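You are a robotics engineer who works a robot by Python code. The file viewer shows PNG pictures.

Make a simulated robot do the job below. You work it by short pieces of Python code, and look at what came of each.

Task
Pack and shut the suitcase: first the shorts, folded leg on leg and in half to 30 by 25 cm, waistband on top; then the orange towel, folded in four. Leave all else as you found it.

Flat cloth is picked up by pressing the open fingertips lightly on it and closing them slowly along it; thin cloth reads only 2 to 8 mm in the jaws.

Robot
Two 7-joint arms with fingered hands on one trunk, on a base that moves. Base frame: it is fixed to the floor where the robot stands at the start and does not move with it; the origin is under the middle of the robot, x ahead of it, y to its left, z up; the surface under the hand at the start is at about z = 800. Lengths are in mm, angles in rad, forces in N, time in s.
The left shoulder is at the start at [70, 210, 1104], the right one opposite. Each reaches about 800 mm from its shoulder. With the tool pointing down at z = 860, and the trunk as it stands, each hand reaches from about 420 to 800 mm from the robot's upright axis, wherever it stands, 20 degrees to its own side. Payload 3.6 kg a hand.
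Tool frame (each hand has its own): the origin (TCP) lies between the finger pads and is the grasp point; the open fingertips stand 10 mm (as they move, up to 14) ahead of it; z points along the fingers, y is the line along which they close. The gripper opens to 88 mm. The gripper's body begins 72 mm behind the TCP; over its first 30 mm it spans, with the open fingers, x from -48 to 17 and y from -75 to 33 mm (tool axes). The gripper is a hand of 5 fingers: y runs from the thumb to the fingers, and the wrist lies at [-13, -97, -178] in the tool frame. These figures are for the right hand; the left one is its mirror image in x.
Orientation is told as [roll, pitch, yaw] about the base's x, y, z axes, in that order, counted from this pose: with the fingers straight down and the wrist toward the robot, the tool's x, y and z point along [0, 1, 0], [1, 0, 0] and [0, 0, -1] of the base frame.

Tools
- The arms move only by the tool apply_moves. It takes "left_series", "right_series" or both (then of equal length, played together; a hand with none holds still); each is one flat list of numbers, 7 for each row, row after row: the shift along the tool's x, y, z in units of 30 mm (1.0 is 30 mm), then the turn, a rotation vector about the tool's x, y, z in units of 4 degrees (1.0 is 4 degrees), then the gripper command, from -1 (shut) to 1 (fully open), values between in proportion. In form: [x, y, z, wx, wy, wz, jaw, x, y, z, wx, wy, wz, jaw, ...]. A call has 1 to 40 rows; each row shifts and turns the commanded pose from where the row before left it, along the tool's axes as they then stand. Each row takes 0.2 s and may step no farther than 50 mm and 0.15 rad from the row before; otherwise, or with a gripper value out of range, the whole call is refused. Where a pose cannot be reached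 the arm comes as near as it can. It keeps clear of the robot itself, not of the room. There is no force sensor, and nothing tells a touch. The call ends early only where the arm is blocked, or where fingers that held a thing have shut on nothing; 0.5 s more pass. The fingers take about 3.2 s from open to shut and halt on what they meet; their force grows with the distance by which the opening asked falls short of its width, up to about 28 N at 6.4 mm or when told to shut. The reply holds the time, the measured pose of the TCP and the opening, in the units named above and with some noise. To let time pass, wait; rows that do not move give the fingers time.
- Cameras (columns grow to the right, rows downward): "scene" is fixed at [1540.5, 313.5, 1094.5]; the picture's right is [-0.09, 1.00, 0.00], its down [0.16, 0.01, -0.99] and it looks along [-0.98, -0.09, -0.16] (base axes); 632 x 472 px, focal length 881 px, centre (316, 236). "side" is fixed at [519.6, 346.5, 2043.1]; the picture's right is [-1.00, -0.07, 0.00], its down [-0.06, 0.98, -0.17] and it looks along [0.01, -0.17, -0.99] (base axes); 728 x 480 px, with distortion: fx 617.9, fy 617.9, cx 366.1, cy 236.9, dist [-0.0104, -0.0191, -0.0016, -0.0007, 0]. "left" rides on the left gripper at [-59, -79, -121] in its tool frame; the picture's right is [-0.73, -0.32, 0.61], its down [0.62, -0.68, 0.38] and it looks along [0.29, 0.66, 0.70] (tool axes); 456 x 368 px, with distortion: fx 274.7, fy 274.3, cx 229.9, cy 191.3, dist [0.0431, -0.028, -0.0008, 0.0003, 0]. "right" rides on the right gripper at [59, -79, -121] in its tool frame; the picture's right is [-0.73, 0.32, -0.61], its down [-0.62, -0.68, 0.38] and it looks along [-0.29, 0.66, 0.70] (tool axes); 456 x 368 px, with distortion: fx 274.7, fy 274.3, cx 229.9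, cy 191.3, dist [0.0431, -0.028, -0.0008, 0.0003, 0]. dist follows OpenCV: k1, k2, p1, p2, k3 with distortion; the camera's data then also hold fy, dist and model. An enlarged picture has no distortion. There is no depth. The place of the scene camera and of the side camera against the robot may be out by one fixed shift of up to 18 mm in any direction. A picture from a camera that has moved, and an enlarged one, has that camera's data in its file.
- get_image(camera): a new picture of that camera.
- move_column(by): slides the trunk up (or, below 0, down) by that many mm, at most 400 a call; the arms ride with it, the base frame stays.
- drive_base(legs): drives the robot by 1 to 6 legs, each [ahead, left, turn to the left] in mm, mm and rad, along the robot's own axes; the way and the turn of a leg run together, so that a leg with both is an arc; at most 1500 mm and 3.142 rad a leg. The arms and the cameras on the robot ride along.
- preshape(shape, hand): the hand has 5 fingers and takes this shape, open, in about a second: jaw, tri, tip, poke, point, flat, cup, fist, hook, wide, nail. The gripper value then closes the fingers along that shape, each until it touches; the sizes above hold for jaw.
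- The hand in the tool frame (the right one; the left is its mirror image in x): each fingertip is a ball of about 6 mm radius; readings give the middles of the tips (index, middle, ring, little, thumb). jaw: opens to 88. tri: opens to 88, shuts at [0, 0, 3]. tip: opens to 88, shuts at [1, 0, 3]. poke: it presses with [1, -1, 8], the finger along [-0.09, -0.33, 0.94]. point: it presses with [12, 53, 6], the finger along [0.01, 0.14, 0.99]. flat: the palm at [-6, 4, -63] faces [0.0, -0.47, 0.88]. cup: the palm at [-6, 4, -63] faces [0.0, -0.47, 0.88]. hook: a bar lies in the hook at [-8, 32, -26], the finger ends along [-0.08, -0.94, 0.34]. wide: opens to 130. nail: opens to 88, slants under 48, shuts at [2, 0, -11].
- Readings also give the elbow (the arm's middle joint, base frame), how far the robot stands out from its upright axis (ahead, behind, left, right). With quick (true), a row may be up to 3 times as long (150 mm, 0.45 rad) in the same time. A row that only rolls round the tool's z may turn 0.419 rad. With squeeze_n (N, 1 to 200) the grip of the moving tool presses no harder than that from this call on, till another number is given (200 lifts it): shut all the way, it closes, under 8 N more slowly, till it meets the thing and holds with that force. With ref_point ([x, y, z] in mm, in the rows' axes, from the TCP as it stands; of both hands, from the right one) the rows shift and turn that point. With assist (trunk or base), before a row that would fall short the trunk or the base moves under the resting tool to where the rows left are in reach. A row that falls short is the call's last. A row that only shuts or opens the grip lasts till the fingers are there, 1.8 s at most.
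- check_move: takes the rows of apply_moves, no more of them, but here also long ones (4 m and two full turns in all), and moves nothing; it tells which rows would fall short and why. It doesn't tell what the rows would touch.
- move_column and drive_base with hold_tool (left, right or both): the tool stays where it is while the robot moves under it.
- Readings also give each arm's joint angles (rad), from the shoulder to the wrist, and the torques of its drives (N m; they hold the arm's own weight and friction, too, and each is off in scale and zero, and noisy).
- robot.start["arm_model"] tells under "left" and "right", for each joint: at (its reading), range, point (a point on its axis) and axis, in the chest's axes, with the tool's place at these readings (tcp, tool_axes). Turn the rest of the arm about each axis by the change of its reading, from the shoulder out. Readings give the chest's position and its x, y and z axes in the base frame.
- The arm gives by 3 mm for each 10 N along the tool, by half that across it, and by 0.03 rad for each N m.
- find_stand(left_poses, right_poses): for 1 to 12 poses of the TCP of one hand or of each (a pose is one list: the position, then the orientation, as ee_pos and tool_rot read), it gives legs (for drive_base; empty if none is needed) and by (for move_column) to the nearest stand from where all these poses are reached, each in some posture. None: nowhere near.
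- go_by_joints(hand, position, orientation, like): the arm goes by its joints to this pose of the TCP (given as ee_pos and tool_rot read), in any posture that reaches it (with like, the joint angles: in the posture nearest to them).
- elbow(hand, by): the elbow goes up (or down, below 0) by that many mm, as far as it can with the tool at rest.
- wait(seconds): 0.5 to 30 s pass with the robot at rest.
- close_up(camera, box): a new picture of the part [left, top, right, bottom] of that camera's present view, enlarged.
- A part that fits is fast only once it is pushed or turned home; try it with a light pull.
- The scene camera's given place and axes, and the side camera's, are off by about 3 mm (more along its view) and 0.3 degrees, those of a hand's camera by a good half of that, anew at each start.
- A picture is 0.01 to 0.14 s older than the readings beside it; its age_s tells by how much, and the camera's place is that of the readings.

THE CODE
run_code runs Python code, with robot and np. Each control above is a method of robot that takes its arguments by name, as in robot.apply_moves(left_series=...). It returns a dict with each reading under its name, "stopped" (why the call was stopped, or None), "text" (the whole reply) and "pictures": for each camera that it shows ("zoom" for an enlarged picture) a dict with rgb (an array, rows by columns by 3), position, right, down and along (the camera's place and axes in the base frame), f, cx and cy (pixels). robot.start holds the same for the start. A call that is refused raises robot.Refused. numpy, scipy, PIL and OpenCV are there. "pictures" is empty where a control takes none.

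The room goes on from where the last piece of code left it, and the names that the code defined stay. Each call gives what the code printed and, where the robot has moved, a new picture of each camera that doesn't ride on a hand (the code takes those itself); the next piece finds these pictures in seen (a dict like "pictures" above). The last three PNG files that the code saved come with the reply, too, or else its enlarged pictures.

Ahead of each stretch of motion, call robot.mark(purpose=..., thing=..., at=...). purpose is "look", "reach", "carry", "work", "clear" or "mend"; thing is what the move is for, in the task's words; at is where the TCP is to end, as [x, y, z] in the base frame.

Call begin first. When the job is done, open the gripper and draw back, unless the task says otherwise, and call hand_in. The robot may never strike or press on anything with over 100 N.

Request:
begin()

```text
The code runs in /workdir/runs/start0.
t: 0.0
left_ee_pos: [406.4, 354.9, 1019.9]
left_tool_rot: [-0.003, 0.0, 0.0]
left_opening: 87.8
left_shape: jaw
left_fingertips: [[-4.6, 49.0, 1.9], [9.0, 50.1, 3.2], [22.8, 49.9, -0.2], [36.0, 47.2, -15.7], [-0.4, -50.1, 1.0]]
left_joint angles: [-0.565, 1.464, 0.962, 2.3, 1.374, -1.407, 0.653]
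left_joint torques: [4.38, 8.43, 4.47, -0.55, -0.1, 0.17, 0.05]
left_elbow: [79.0, 518.0, 1087.0]
right_ee_pos: [554.3, -44.3, 987.1]
right_tool_rot: [0.0, 0.0, 0.0]
right_opening: 87.8
right_shape: jaw
right_fingertips: [[4.7, 48.3, 1.5], [-8.2, 49.6, 2.7], [-23.1, 50.0, 0.4], [-36.4, 47.8, -16.6], [0.2, -50.0, 1.0]]
right_joint angles: [2.035, 0.442, -1.962, 1.799, -1.861, 1.161, -1.689]
right_joint torques: [17.56, -0.93, 4.51, -1.38, -0.66, 0.12, -0.14]
right_elbow: [333.0, -317.0, 1223.0]
trunk travel left (down, up): [-639.0, 301.0]
robot x, y, heading: [-3.3, 0.8, -0.0]
stands out: [620.0, 270.0, 590.0, 380.0]
chest position: [2.6, 1.3, 1109.5]
chest axes: [[1.0, 0.0, -0.0023], [0.0, 1.0, -0.0012], [0.0023, 0.0012, 1.0]]
at 0 s; pictures: scene, side
```

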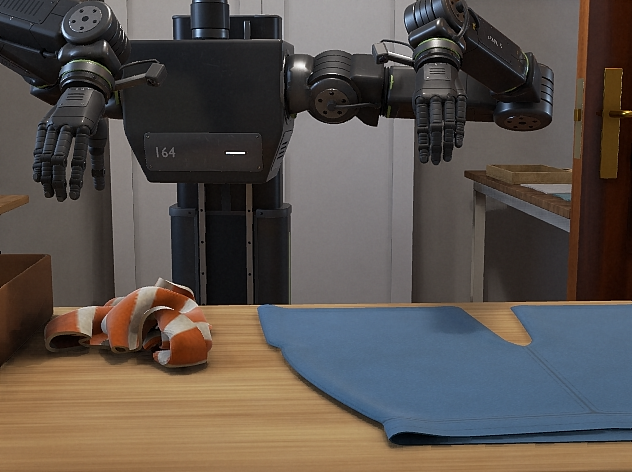

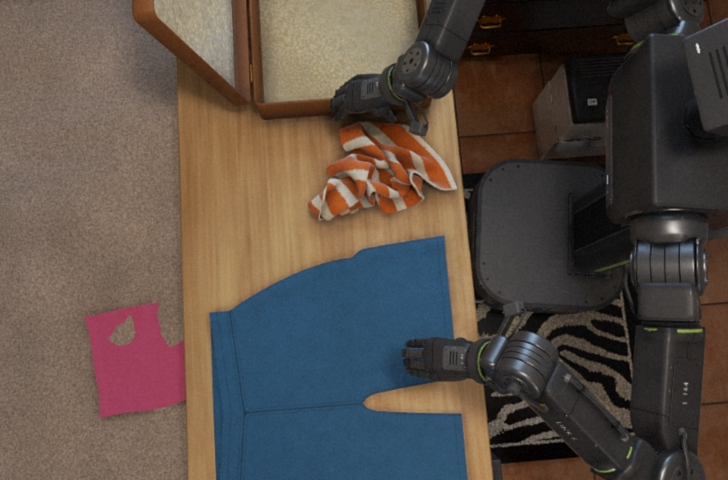

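```python
import numpy as np, cv2, json
from PIL import Image
print(robot.start.keys())
for k,v in robot.start.items():
    if k not in ('pictures','text'): print(k, v)
for k,p in robot.start['pictures'].items():
    print(k,{a:b for a,b in p.items() if a!='rgb'})
L=robot.get_image(camera='left'); R=robot.get_image(camera='right')
print(L['text'])
Image.fromarray(L['pictures']['left']['rgb']).resize((912,736)).save('l.png')
Image.fromarray(R['pictures']['right']['rgb']).resize((912,736)).save('r.png')
Image.fromarray(robot.start['pictures']['side']['rgb']).resize((1456,960),Image.LANCZOS).save('s.png')
```

```text
dict_keys(['stopped', 'text', 't', 'left_ee_pos', 'left_tool_rot', 'left_opening', 'left_shape', 'left_fingertips', 'left_joint angles', 'left_joint torques', 'left_elbow', 'right_ee_pos', 'right_tool_rot', 'right_opening', 'right_shape', 'right_fingertips', 'right_joint angles', 'right_joint torques', 'right_elbow', 'trunk travel left (down, up)', 'robot x, y, heading', 'stands out', 'chest position', 'chest axes', 'pictures', 'arm_model'])
stopped None
t 0.0
left_ee_pos [406.4, 354.9, 1019.9]
left_tool_rot [-0.003, 0.0, 0.0]
left_opening 87.8
left_shape jaw
left_fingertips [[-4.6, 49.0, 1.9], [9.0, 50.1, 3.2], [22.8, 49.9, -0.2], [36.0, 47.2, -15.7], [-0.4, -50.1, 1.0]]
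left_joint angles [-0.565, 1.464, 0.962, 2.3, 1.374, -1.407, 0.653]
left_joint torques [4.38, 8.43, 4.47, -0.55, -0.1, 0.17, 0.05]
left_elbow [79.0, 518.0, 1087.0]
right_ee_pos [554.3, -44.3, 987.1]
right_tool_rot [0.0, 0.0, 0.0]
right_opening 87.8
right_shape jaw
right_fingertips [[4.7, 48.3, 1.5], [-8.2, 49.6, 2.7], [-23.1, 50.0, 0.4], [-36.4, 47.8, -16.6], [0.2, -50.0, 1.0]]
right_joint angles [2.035, 0.442, -1.962, 1.799, -1.861, 1.161, -1.689]
right_joint torques [17.56, -0.93, 4.51, -1.38, -0.66, 0.12, -0.14]
right_elbow [333.0, -317.0, 1223.0]
trunk travel left (down, up) [-639.0, 301.0]
robot x, y, heading [-3.3, 0.8, -0.0]
stands out [620.0, 270.0, 590.0, 380.0]
chest position [2.6, 1.3, 1109.5]
chest axes [[1.0, 0.0, -0.0023], [0.0, 1.0, -0.0012], [0.0023, 0.0012, 1.0]]
arm_model {'left': {'at': [-0.56549, 1.4652, 0.96115, 2.30122, 1.37288, -1.40656, 0.65293], 'range': [[-1.15192, 2.96706], [-0.40143, 2.56563], [-2.56563, 2.56563], [0.03491, 2.51327], [-2.86234, 2.86234], [-1.41372, 1.41372], [-3.00197, 3.00197]], 'point': [[67.5, 141.1, -5.5], [67.5, 209.0, -5.5], [62.3, 300.5, -13.6], [77.0, 516.6, -21.3], [160.9, 484.0, 16.4], [304.0, 365.3, 84.6], [337.3, 365.3, 40.8]], 'axis': [[0.0, -1.0, -0.0012], [0.8455, 0.0006, -0.5339], [0.0563, -0.9945, 0.088], [0.3892, -0.0593, -0.9193], [-0.7225, 0.5994, -0.3445], [-0.4838, -0.7943, -0.3675], [-0.6055, 0.0006, 0.7959]], 'slides': [False, False, False, False, False, False, False], 'tcp': [401.7, 352.6, -92.8], 'tool_axes': [[0.0003, 1.0, -0.0005], [1.0, -0.0003, 0.0046], [0.0046, -0.0005, -1.0]]}, 'right': {'at': [2.0347, 0.44122, -1.96175, 1.79978, -1.86087, 1.16082, -1.6893], 'range': [[-1.15192, 2.96706], [-0.40143, 2.56563], [-2.56563, 2.56563], [0.03491, 2.51327], [-2.86234, 2.86234], [-1.41372, 1.41372], [-3.00197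, 3.00197]], 'point': [[67.5, -143.6, -5.9], [67.5, -211.6, -5.9], [141.8, -250.9, 31.4], [330.5, -318.4, 113.9], [387.3, -240.0, 101.0], [452.1, -59.5, 51.5], [485.4, -59.4, 7.8]], 'axis': [[0.0, -1.0, -0.0012], [0.4495, 0.001, -0.8933], [0.8077, -0.4275, 0.406], [-0.2702, 0.3436, 0.8994], [0.327, 0.9114, -0.2499], [-0.7905, 0.1188, -0.6009], [0.6053, 0.0019, -0.796]], 'slides': [False, False, False, False, False, False, False], 'tcp': [549.7, -46.5, -125.8], 'tool_axes': [[-0.0007, 1.0, 0.0018], [1.0, 0.0007, 0.0044], [0.0044, 0.0018, -1.0]]}}
scene {'position': array([1540.5,  313.5, 1094.5]), 'right': array([-0.0902,  0.9959,  0.    ]), 'down': array([ 0.1586,  0.0144, -0.9872]), 'along': array([-0.9832, -0.089 , -0.1592]), 'f': 880.8, 'cx': 316.0, 'cy': 236.0, 'age_s': 0.098}
right {'position': array([ 475.1,   14.4, 1108.2]), 'right': array([ 0.3227, -0.7252,  0.6081]), 'down': array([-0.6816, -0.6239, -0.3824]), 'along': array([ 0.6567, -0.2911, -0.6956]), 'f': 274.7, 'cx': 229.9, 'cy': 191.3, 'fy': 274.3, 'dist': array([ 0.0431, -0.028 , -0.0008,  0.0003,  0.    ]), 'model': 'radial', 'age_s': 0.014}
left {'position': array([ 328.4,  296.4, 1141.3]), 'right': array([-0.3238, -0.7278, -0.6046]), 'down': array([-0.6804,  0.6232, -0.3857]), 'along': array([ 0.6575,  0.2864, -0.6969]), 'f': 274.7, 'cx': 229.9, 'cy': 191.3, 'fy': 274.3, 'dist': array([ 0.0431, -0.028 , -0.0008,  0.0003,  0.    ]), 'model': 'radial', 'age_s': 0.022}
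side {'position': array([ 519.6,  346.5, 2043.1]), 'right': array([-0.9979, -0.0654,  0.    ]), 'down': array([-0.0644,  0.9831, -0.1715]), 'along': array([ 0.0112, -0.1711, -0.9852]), 'f': 617.9, 'cx': 366.1, 'cy': 236.9, 'fy': 617.9, 'dist': array([-0.0104, -0.0191, -0.0016, -0.0007,  0.    ]), 'model': 'radial', 'age_s': 0.049}
taken
at 0 s; pictures: l.png, r.png, s.png
```

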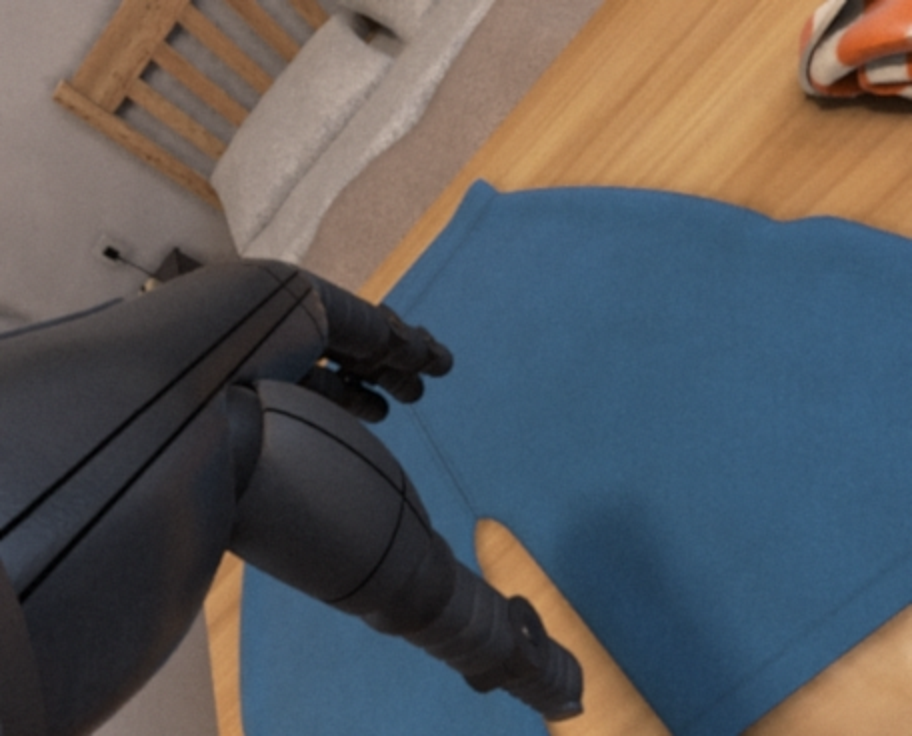

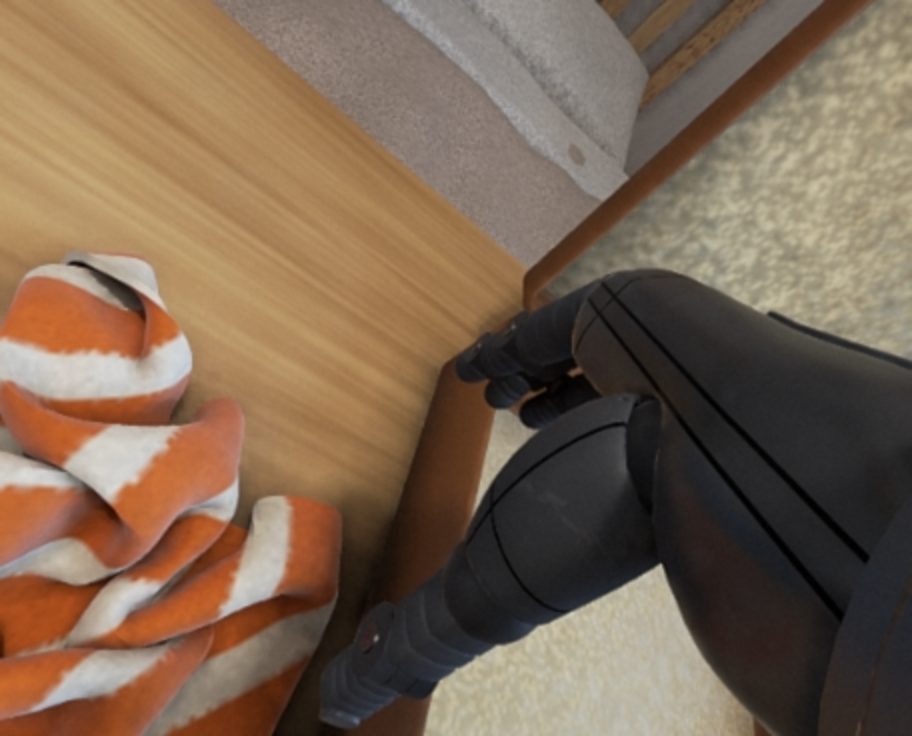

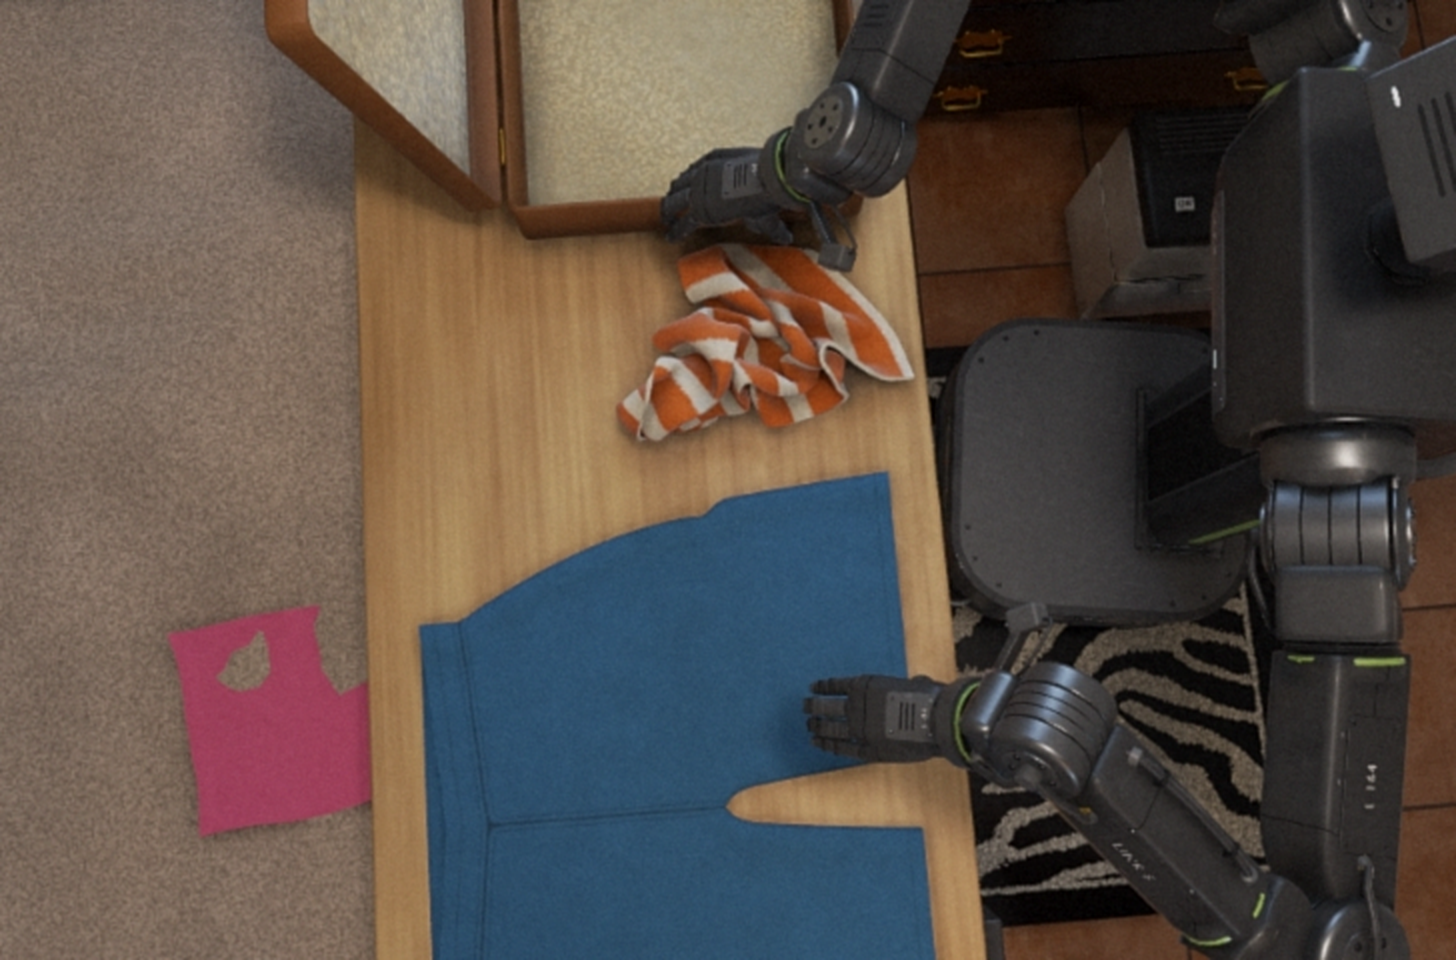

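```python
def camK(p):
    return np.array([[p['f'],0,p['cx']],[0,p.get('fy',p['f']),p['cy']],[0,0,1.]]), np.array(p.get('dist',np.zeros(5)),float)
def camR(p):
    return np.array([p['right'],p['down'],p['along']],float)
def ray(p,u,v):
    K,d=camK(p)
    n=cv2.undistortPoints(np.array([[[u,v]]],float),K,d)[0,0]
    r=camR(p).T@np.array([n[0],n[1],1.]); return r/np.linalg.norm(r)
def onz(p,u,v,z=800):
    r=ray(p,u,v); o=np.array(p['position']); return o+r*(z-o[2])/r[2]
def proj(p,P):
    P=np.atleast_2d(np.array(P,float)); K,d=camK(p)
    c=(P-np.array(p['position']))@camR(p).T
    x=c[:,0]/c[:,2]; y=c[:,1]/c[:,2]; r2=x*x+y*y
    k=1+d[0]*r2+d[1]*r2**2+d[4]*r2**3
    xd=x*k+2*d[2]*x*y+d[3]*(r2+2*x*x); yd=y*k+d[2]*(r2+2*y*y)+2*d[3]*x*y
    uv=np.stack([K[0,0]*xd+K[0,2],K[1,1]*yd+K[1,2]],1)
    uv[(c[:,2]<1)|(r2>2.2)]=-1e4
    return uv
def tri(obs):
    A=np.zeros((3,3));b=np.zeros(3)
    for p,u,v in obs:
        r=ray(p,u,v);M=np.eye(3)-np.outer(r,r);A+=M;b+=M@np.array(p['position'])
    X=np.linalg.solve(A,b)
    return X,[np.round(proj(p,X)[0]-[u,v],1) for p,u,v in obs]
def topmap(p,z=800,xr=(200,1000),yr=(-600,900),s=1.0,grid=100,fn=None):
    # picture: up = +x, left = +y
    xs=np.arange(xr[1],xr[0],-1/s); ys=np.arange(yr[1],yr[0],-1/s)
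    Y,X=np.meshgrid(ys,xs)
    uv=proj(p,np.stack([X.ravel(),Y.ravel(),np.full(X.size,z)],1)).astype(np.float32)
    im=cv2.remap(p['rgb'],uv[:,0].reshape(X.shape),uv[:,1].reshape(X.shape),cv2.INTER_CUBIC)
    im=np.ascontiguousarray(im)
    if grid:
        ov=im.copy()
        for x in range(int(np.ceil(xr[0]/grid)*grid),xr[1]+1,grid):
            r=int(round((xr[1]-x)*s)); cv2.line(ov,(0,r),(im.shape[1],r),(255,255,255),1)
        for y in range(int(np.ceil(yr[0]/grid)*grid),yr[1]+1,grid):
            c=int(round((yr[1]-y)*s)); cv2.line(ov,(c,0),(c,im.shape[0]),(255,255,255),1)
        im=cv2.addWeighted(im,0.7,ov,0.3,0)
        for x in range(int(np.ceil(xr[0]/grid)*grid),xr[1]+1,grid):
            r=int(round((xr[1]-x)*s)); cv2.putText(im,str(x),(2,r-2),0,0.45,(255,255,0),1)
        for y in range(int(np.ceil(yr[0]/grid)*grid),yr[1]+1,grid):
            c=int(round((yr[1]-y)*s)); cv2.putText(im,str(y),(c+2,12),0,0.45,(255,255,0),1)
    if fn: Image.fromarray(im).save(fn)
    return im
def save(p,fn,k=2):
    im=p['rgb']; Image.fromarray(im).resize((int(im.shape[1]*k),int(im.shape[0]*k)),Image.LANCZOS).save(fn)
S0=robot.start['pictures']
topmap(S0['side'],fn='a.png'); topmap(S0['scene'],fn='b.png'); topmap(S0['left'],fn='c.png');
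```

```text
at 0 s; pictures: a.png, b.png, c.png
```

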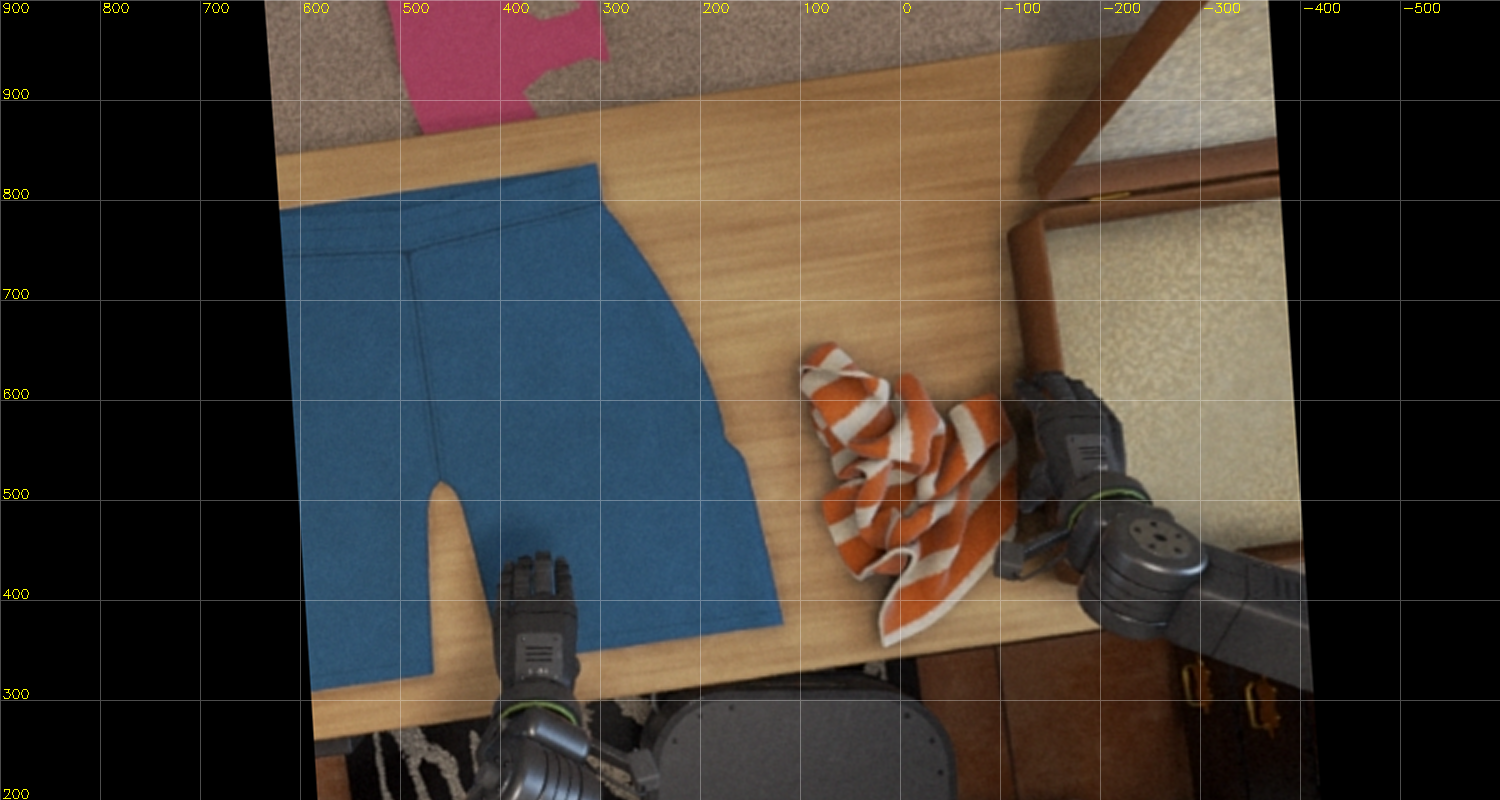

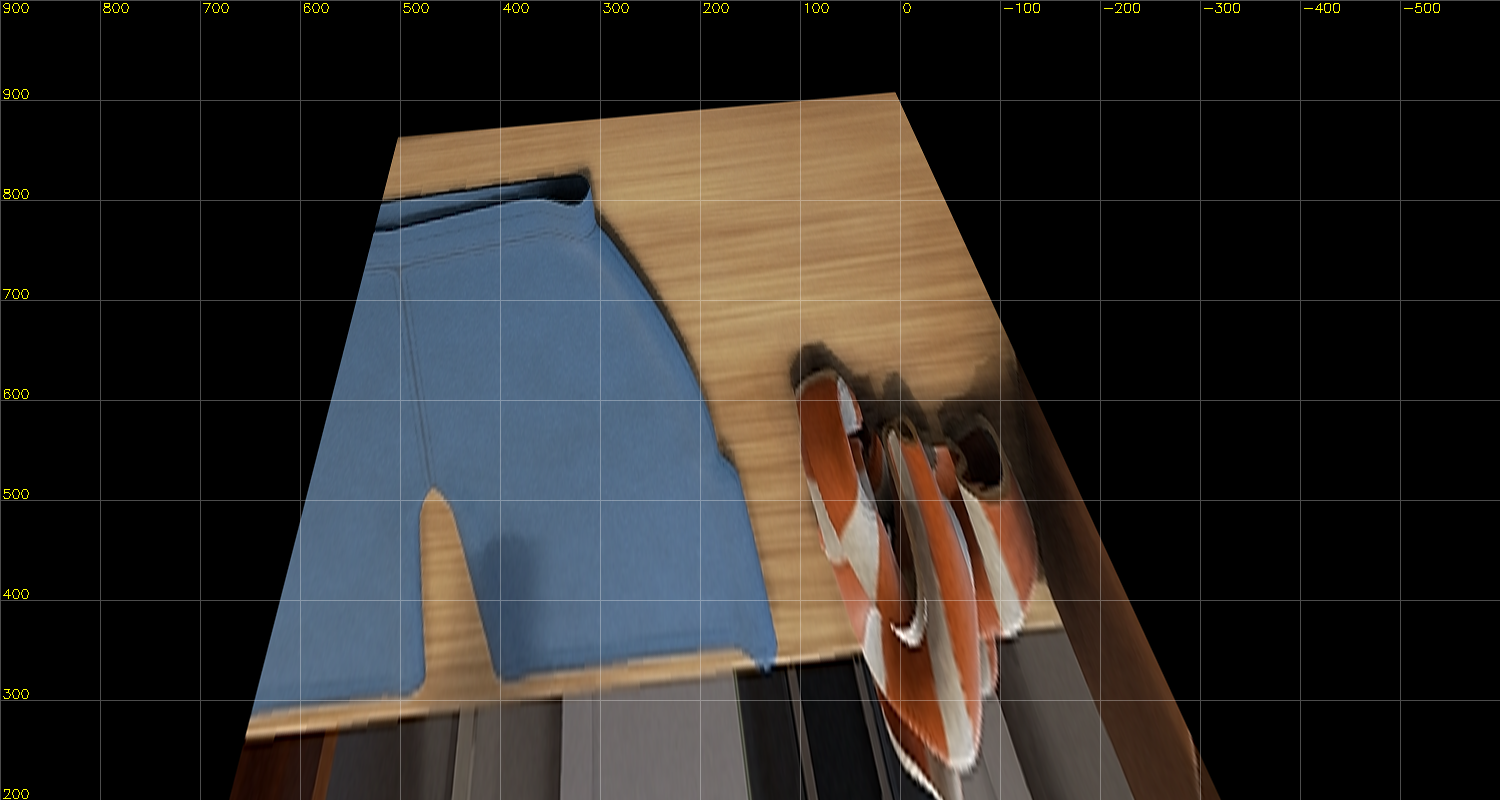

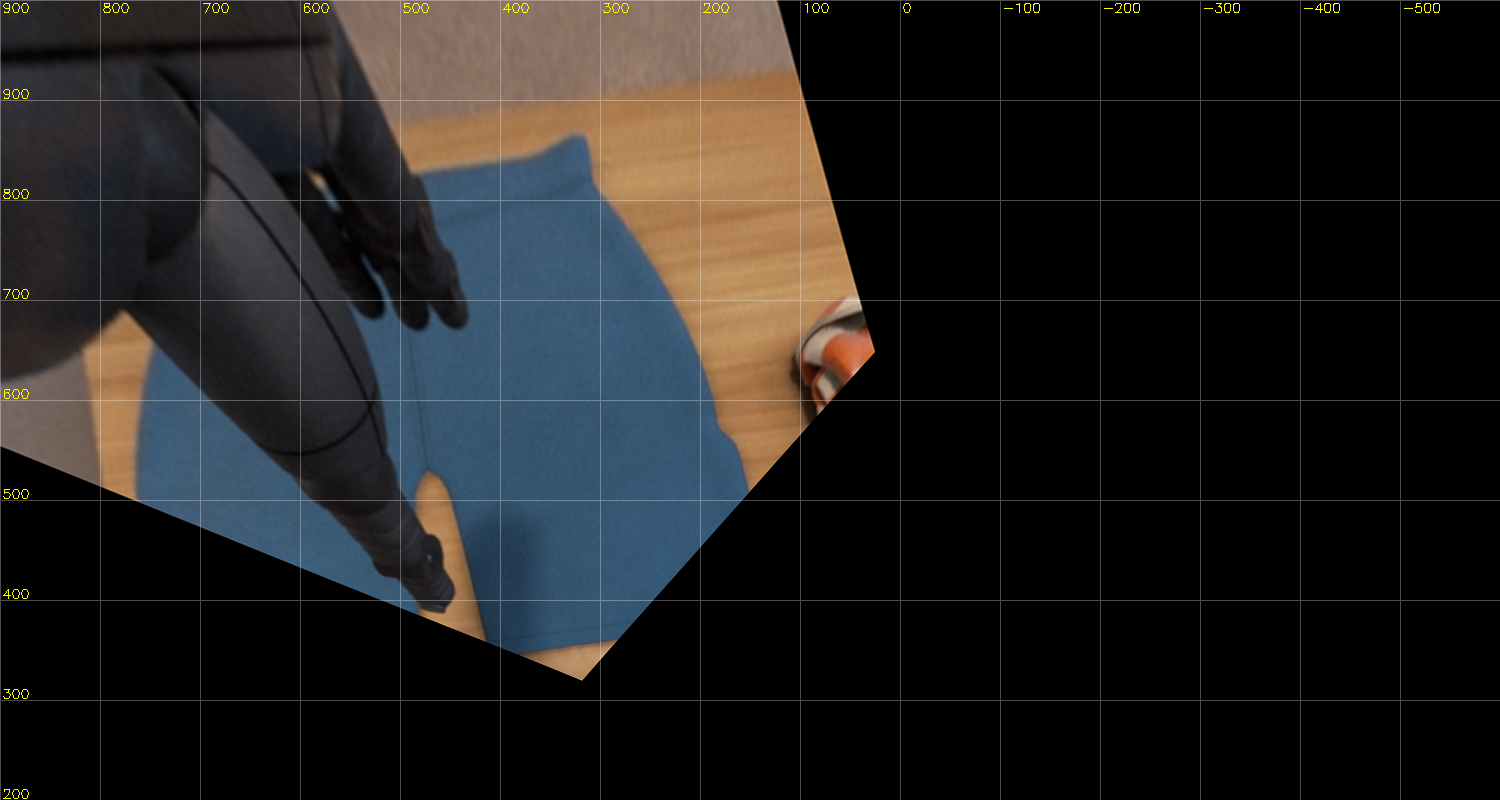

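```python
def zoom(cam,box,fn):
    r=robot.close_up(camera=cam,box=box); p=r['pictures']['zoom']; Image.fromarray(p['rgb']).save(fn); return p
z1=zoom('side',[290,95,480,240],'a.png')
z2=zoom('scene',[0,230,240,410],'b.png')
z3=zoom('side',[110,0,470,150],'c.png')
print({a:b for a,b in z1.items() if a!='rgb'}, z1['rgb'].shape)
```

```text
{'position': array([ 519.6,  346.5, 2043.1]), 'right': array([-0.9979, -0.0654,  0.    ]), 'down': array([-0.0644,  0.9831, -0.1715]), 'along': array([ 0.0112, -0.1711, -0.9852]), 'f': 2040.4, 'cx': 301.3, 'cy': 468.5, 'age_s': 0.049} (479, 728, 3)
at 0 s; pictures: a.png, b.png, c.png
```

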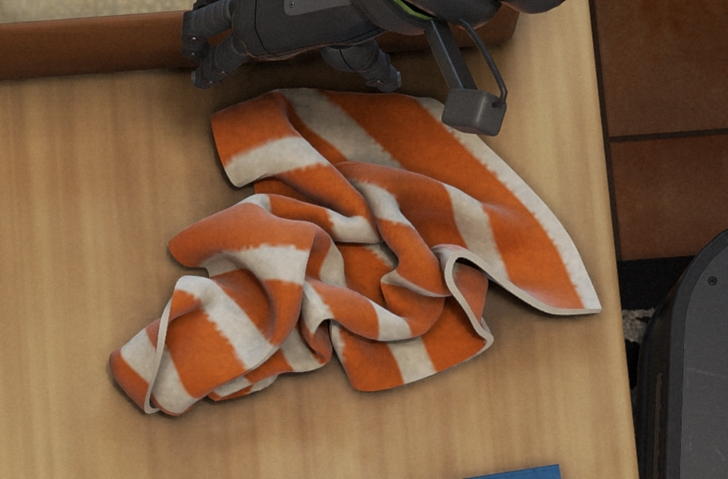

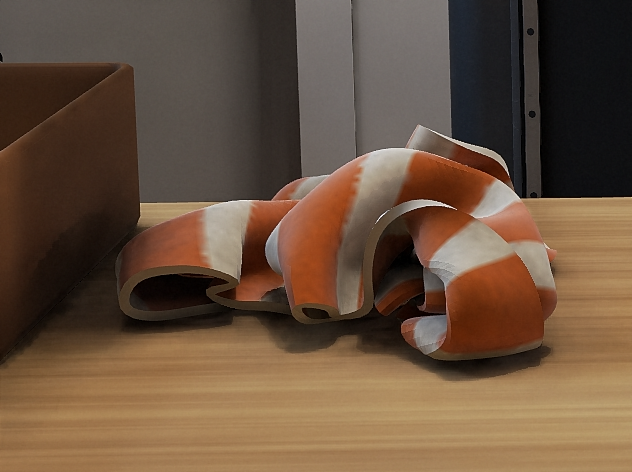

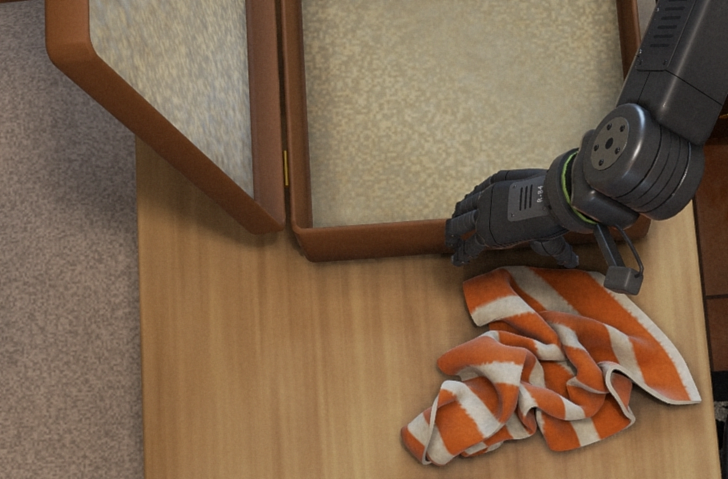

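```python
z4=zoom('scene',[350,330,632,472],'a.png')
z5=zoom('side',[190,220,500,480],'b.png')
z6=zoom('scene',[0,150,280,360],'c.png')
```

```text
at 0 s; pictures: a.png, b.png, c.png
```

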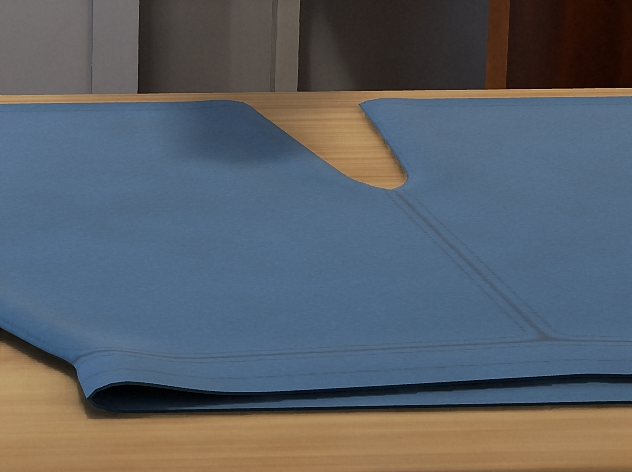

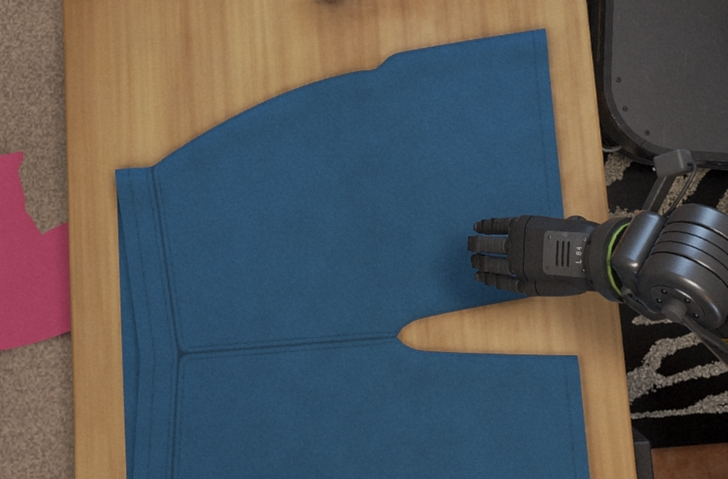

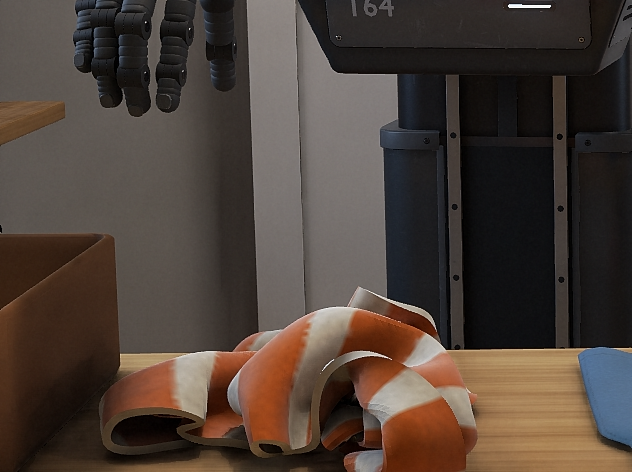

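```python
from scipy.spatial.transform import Rotation as Rot
R0=np.array([[0,1,0],[1,0,0],[0,0,-1.]]).T
def rpy2R(r): return Rot.from_euler('xyz',r).as_matrix()@R0
def R2rpy(R): return Rot.from_matrix(R@R0.T).as_euler('xyz')
def tips(st,h):
    R=rpy2R(st[h+'_tool_rot']); return np.array(st[h+'_ee_pos'])+np.array(st[h+'_fingertips'])@R.T
def overlay(p,P,fn=None,col=(0,255,0),im=None,rad=None):
    im=np.ascontiguousarray(p['rgb'].copy()) if im is None else im
    P=np.atleast_2d(P)
    for X,q in zip(P,proj(p,P)):
        r=3 if rad is None else int(round(rad*p['f']/((X-p['position'])@p['along'])))
        if abs(q[0])<5000: cv2.circle(im,(int(round(q[0])),int(round(q[1]))),r,col,1)
    if fn: Image.fromarray(im).save(fn)
    return im
st=robot.start
za=zoom('scene',[20,130,130,212],'a.png'); ia=overlay(za,tips(st,'right'),rad=6)
zb=zoom('scene',[385,95,495,177],'a.png'); ib=overlay(zb,tips(st,'left'),rad=6)
Image.fromarray(np.hstack([ia,ib])).save('a.png')
zc=zoom('side',[310,60,435,142],'b.png'); ic=overlay(zc,tips(st,'right'),rad=6)
zd=zoom('side',[385,320,510,402],'b.png'); id_=overlay(zd,tips(st,'left'),rad=6)
Image.fromarray(np.hstack([ic,id_])).save('b.png')
topmap(S0['side'],z=0,xr=(-600,700),yr=(-1000,800),s=0.7,fn='c.png');
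```

```text
at 0 s; pictures: a.png, b.png, c.png
```

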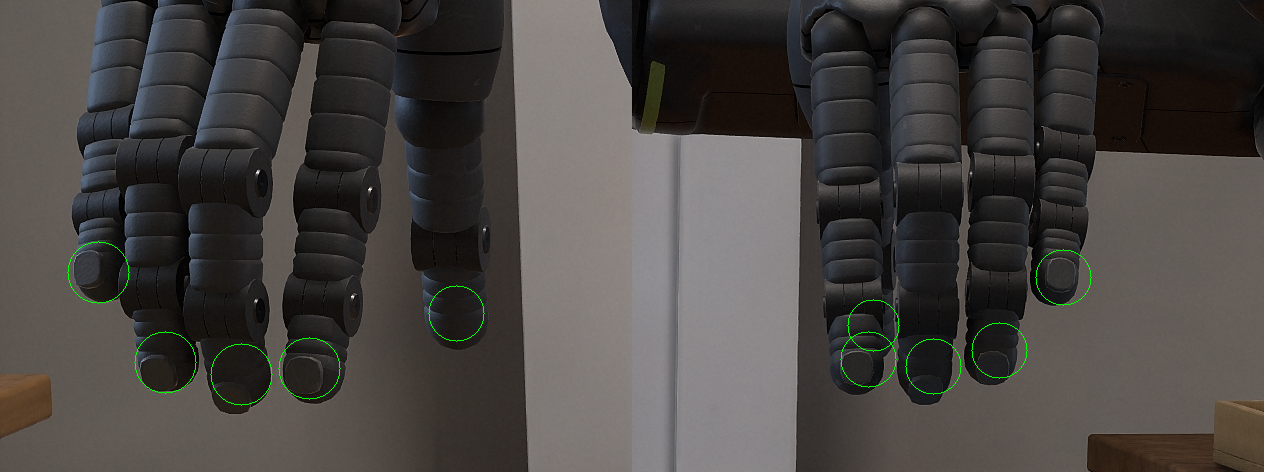

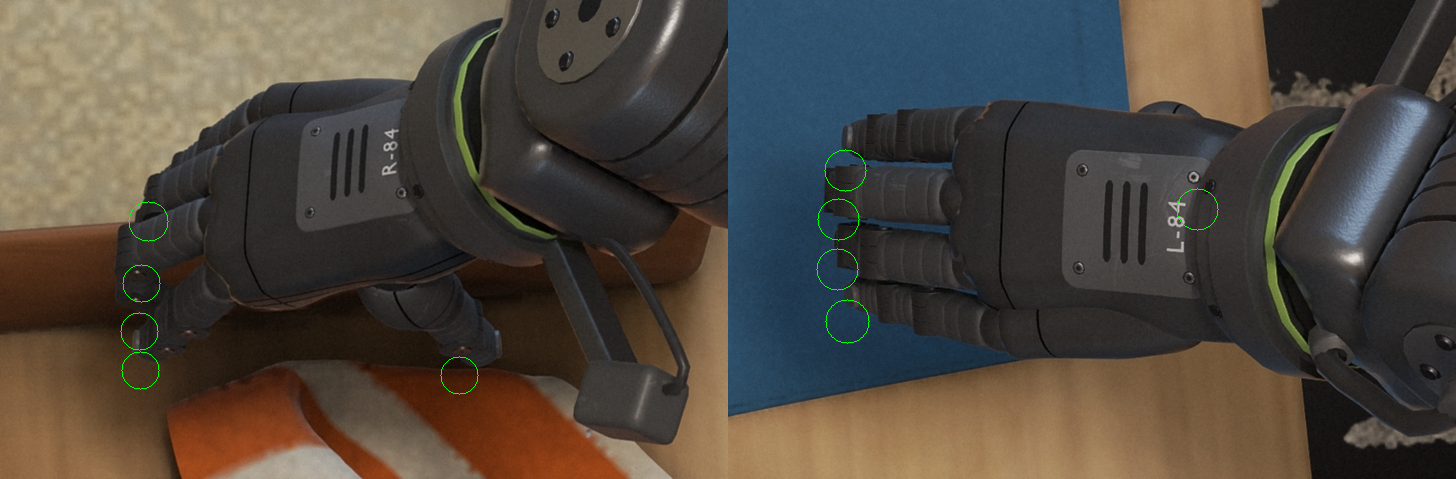

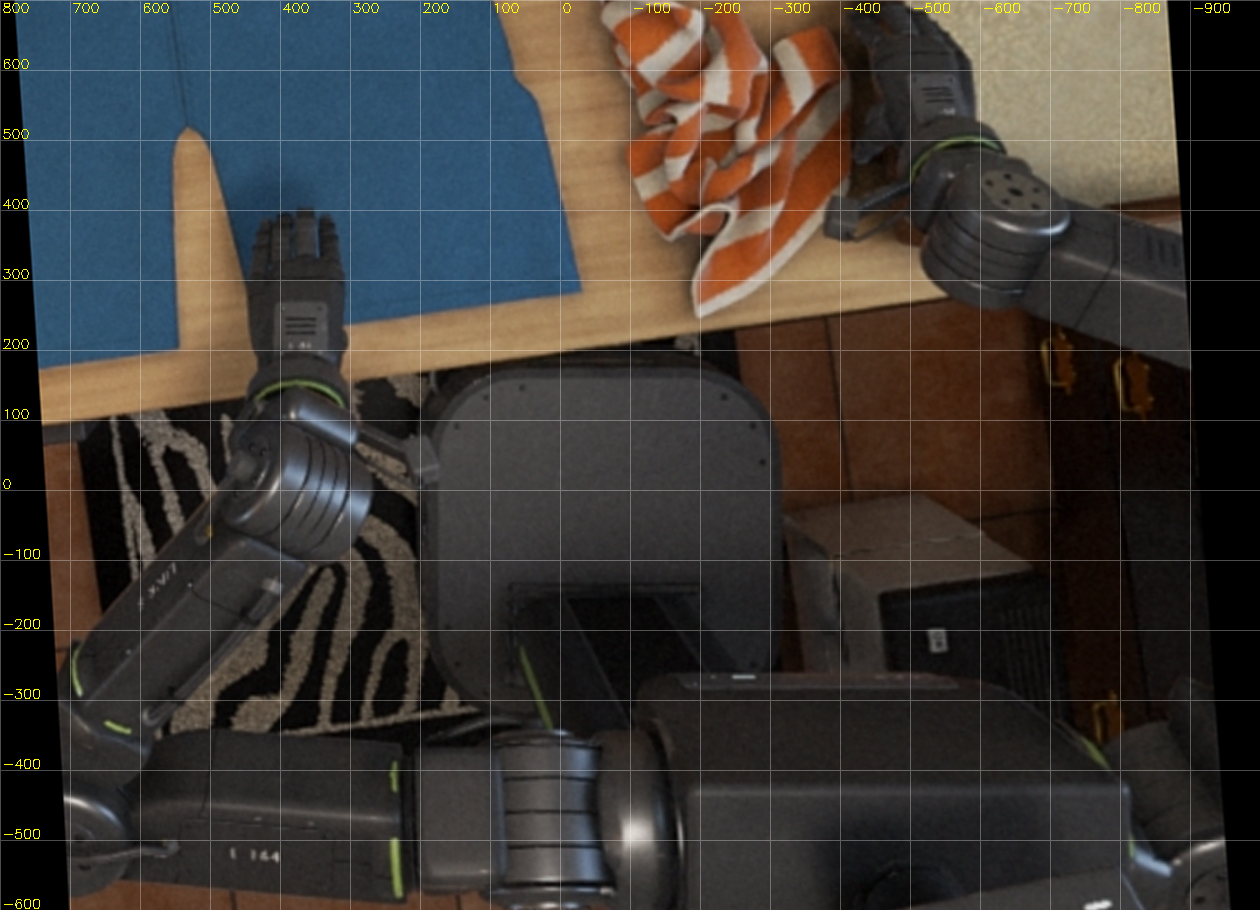

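```python
SIDE_SHIFT=np.array([8.5,9.0,0.])
def fix(p):
    p=dict(p)
    if abs(p['position'][2]-2043.1)<0.2 and not p.get('fixed'):
        p['position']=np.array(p['position'])+SIDE_SHIFT; p['fixed']=True
    return p
TH=np.radians(7.9)
RT=Rot.from_euler('z',TH).as_matrix()
def T2B(p): return np.array(p,float)@RT.T
def B2T(p): return np.array(p,float)@RT
def tmap(p,z=802,ur=(300,1000),vr=(-700,800),s=1.0,grid=50,fn=None):
    p=fix(p); q=dict(p)
    for k in ('position','right','down','along'): q[k]=B2T(p[k])
    return topmap(q,z=z,xr=ur,yr=vr,s=s,grid=grid,fn=fn)
def onzT(p,u,v,z=802): return np.round(B2T(onz(fix(p),u,v,z)),1)
# shorts from z5
for n,(a,b) in dict(crotch=(398,337),hemRo=(545,29),hemLi=(578,355),waistR=(116,169),wbR=(153,166),seam=(182,353),notch=(378,68),notch2=(398,52)).items():
    print(n,onzT(z5,a,b,804))
# suitcase
print('far-left bottom',onzT(z3,307,261,800),'near-left bottom',onzT(z3,648,238,800))
print('scene near-left bottom',onzT(z2,139,224,800))
for z in (880,890,900,910): print(z,'rim near-left scene',onzT(z2,131,65,z),'rim far-left side',onzT(z3,292,229,z),'rim near',onzT(z3,637,0,z),onzT(z3,281,0,z))
print('table edges',[onzT(z3,*q,800) for q in [(136,150),(145,470),(693,130),(722,470)]],[onzT(z5,*q,800) for q in [(63,5),(76,470),(586,5),(638,470)]])
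print('left end',onzT(S0['left'],204/2,605/2,800),onzT(S0['left'],220/2,735/2,800),'cloth',onzT(S0['left'],243/2,570/2,804),onzT(S0['left'],244/2,735/2,804))
tmap(S0['side'],fn='a.png');
```

```text
crotch [584.9 392.8 804. ]
hemRo [398.3  73.8 804. ]
hemLi [396.3 425.  804. ]
waistR [878.1 194.  804. ]
wbR [837.9 193.6 804. ]
seam [814.1 392.7 804. ]
notch [586.3 104.  804. ]
notch2 [563.   87.7 804. ]
far-left bottom [ 758.4 -203.7  800. ] near-left bottom [ 399.9 -203.2  800. ]
scene near-left bottom [ 399.3 -200.1  800. ]
880 rim near-left scene [ 382.6 -204.5  880. ] rim far-left side [ 759.7 -206.8  880. ] rim near [ 399.1 -427.2  880. ] [ 760.7 -453.4  880. ]
890 rim near-left scene [ 437.9 -190.3  890. ] rim far-left side [ 758.1 -202.6  890. ] rim near [ 400.6 -421.1  890. ] [ 759.1 -447.1  890. ]
900 rim near-left scene [ 493.2 -176.2  900. ] rim far-left side [ 756.5 -198.4  900. ] rim near [ 402.1 -415.   900. ] [ 757.5 -440.8  900. ]
910 rim near-left scene [ 548.5 -162.1  910. ] rim far-left side [ 754.9 -194.2  910. ] rim near [ 403.6 -409.   910. ] [ 755.8 -434.5  910. ]
table edges [array([ 934.6, -340.9,  800. ]), array([932.4,   7.3, 800. ]), array([ 341.1, -320.6,  800. ]), array([347.3,  49.7, 800. ])] [array([933. ,   6.9, 800. ]), array([929.9, 503.1, 800. ]), array([349.4,  49.3, 800. ]), array([344.8, 545.6, 800. ])]
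left end [752.1 718.8 800. ] [616.1 717.  800. ] cloth [740.4 647.3 804. ] [595.3 680.6 804. ]
at 0 s; pictures: a.png
```

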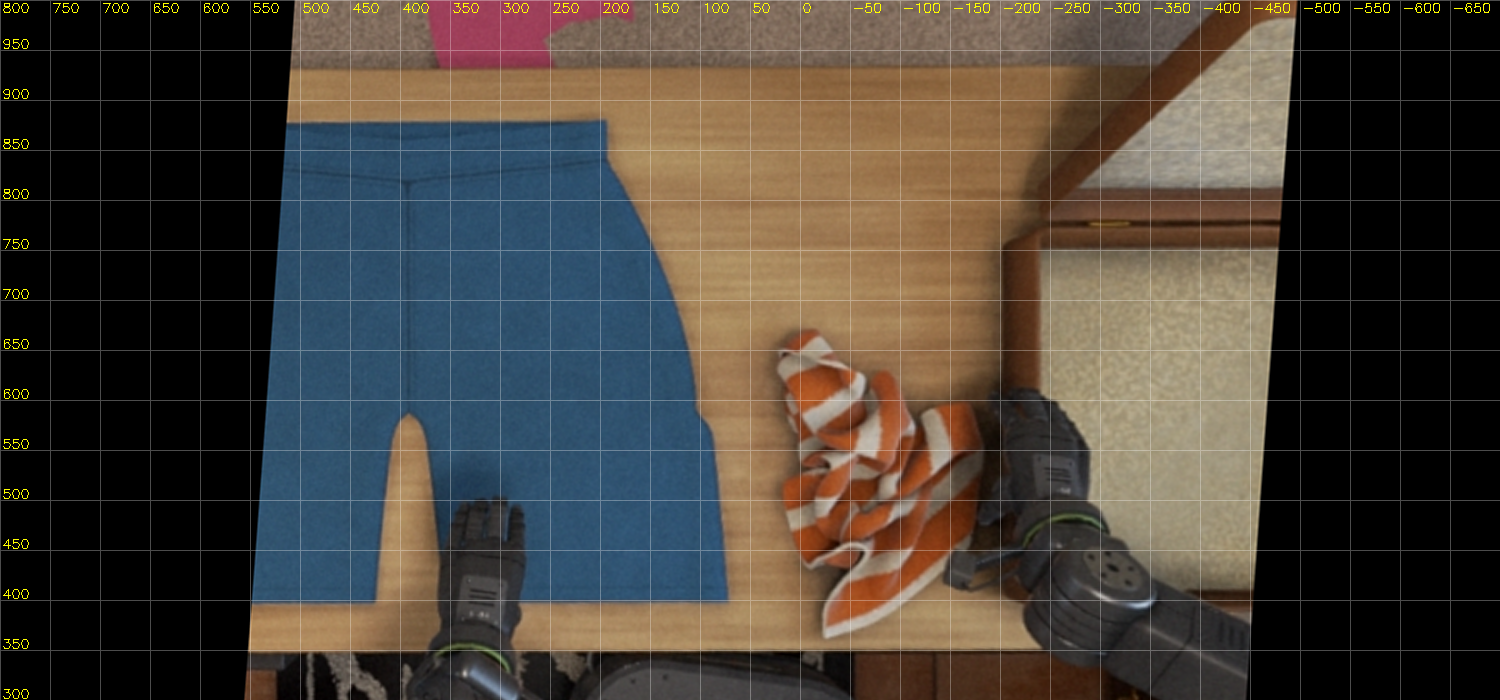

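```python
z7=zoom('side',[460,350,660,480],'a.png')
z8=zoom('side',[440,0,728,190],'b.png')
z9=zoom('scene',[400,130,632,320],'c.png')
```

```text
at 0 s; pictures: a.png, b.png, c.png
```

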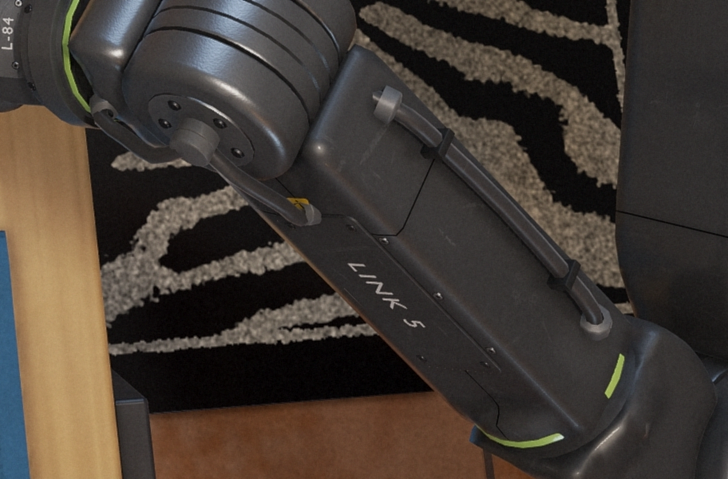

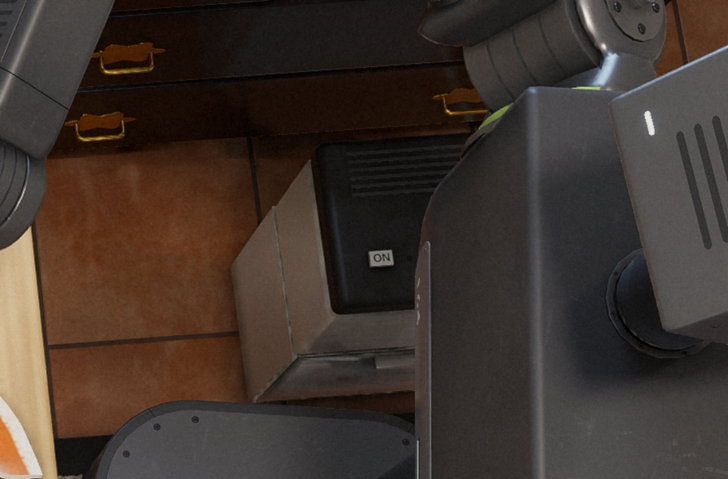

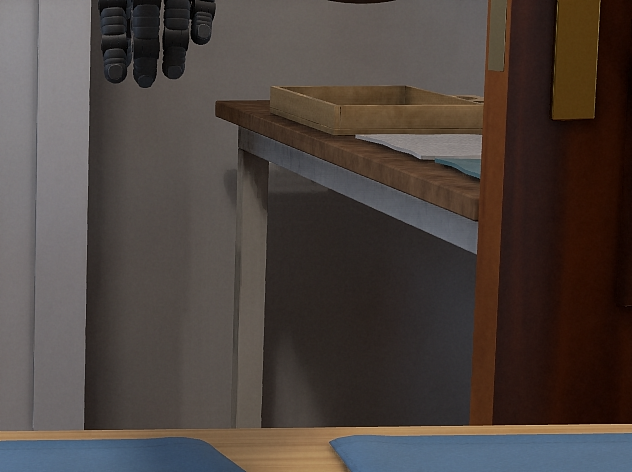

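```python
def bright(p,fn,g=0.55):
    im=(255*(p['rgb']/255.)**g).astype(np.uint8); Image.fromarray(im).save(fn)
z10=zoom('side',[560,400,728,480],'a.png'); bright(z10,'a.png')
z11=zoom('side',[440,170,620,320],'b.png'); bright(z11,'b.png')
z12=zoom('scene',[470,0,632,310],'c.png'); bright(z12,'c.png',0.7)
for z in (0,100,300,500,770): print(z,onzT(z7,148,399,z),onzT(z7,115,372,z))
print(onzT(z7,472,428,0),onzT(z7,487,478,0))
print('heater',onzT(z8,250,402,0),onzT(z8,231,267,0),'drawers',onzT(z8,50,158,0),onzT(z8,460,130,0))
```

```text
0 [172.1 671.5   0. ] [198.6 646.8   0. ]
100 [191.7 652.3 100. ] [216.9 628.9 100. ]
300 [230.9 614.  300. ] [253.4 592.9 300. ]
500 [270.  575.6 500. ] [290.  556.9 500. ]
770 [322.8 523.8 770. ] [339.3 508.4 770. ]
[-108.5  716.2    0. ] [-116.   758.5    0. ]
heater [ -69.2 -301.4    0. ] [ -66.4 -497.7    0. ] drawers [ 169.8 -677.9    0. ] [-414.9 -678.     0. ]
at 0 s; pictures: a.png, b.png, c.png
```

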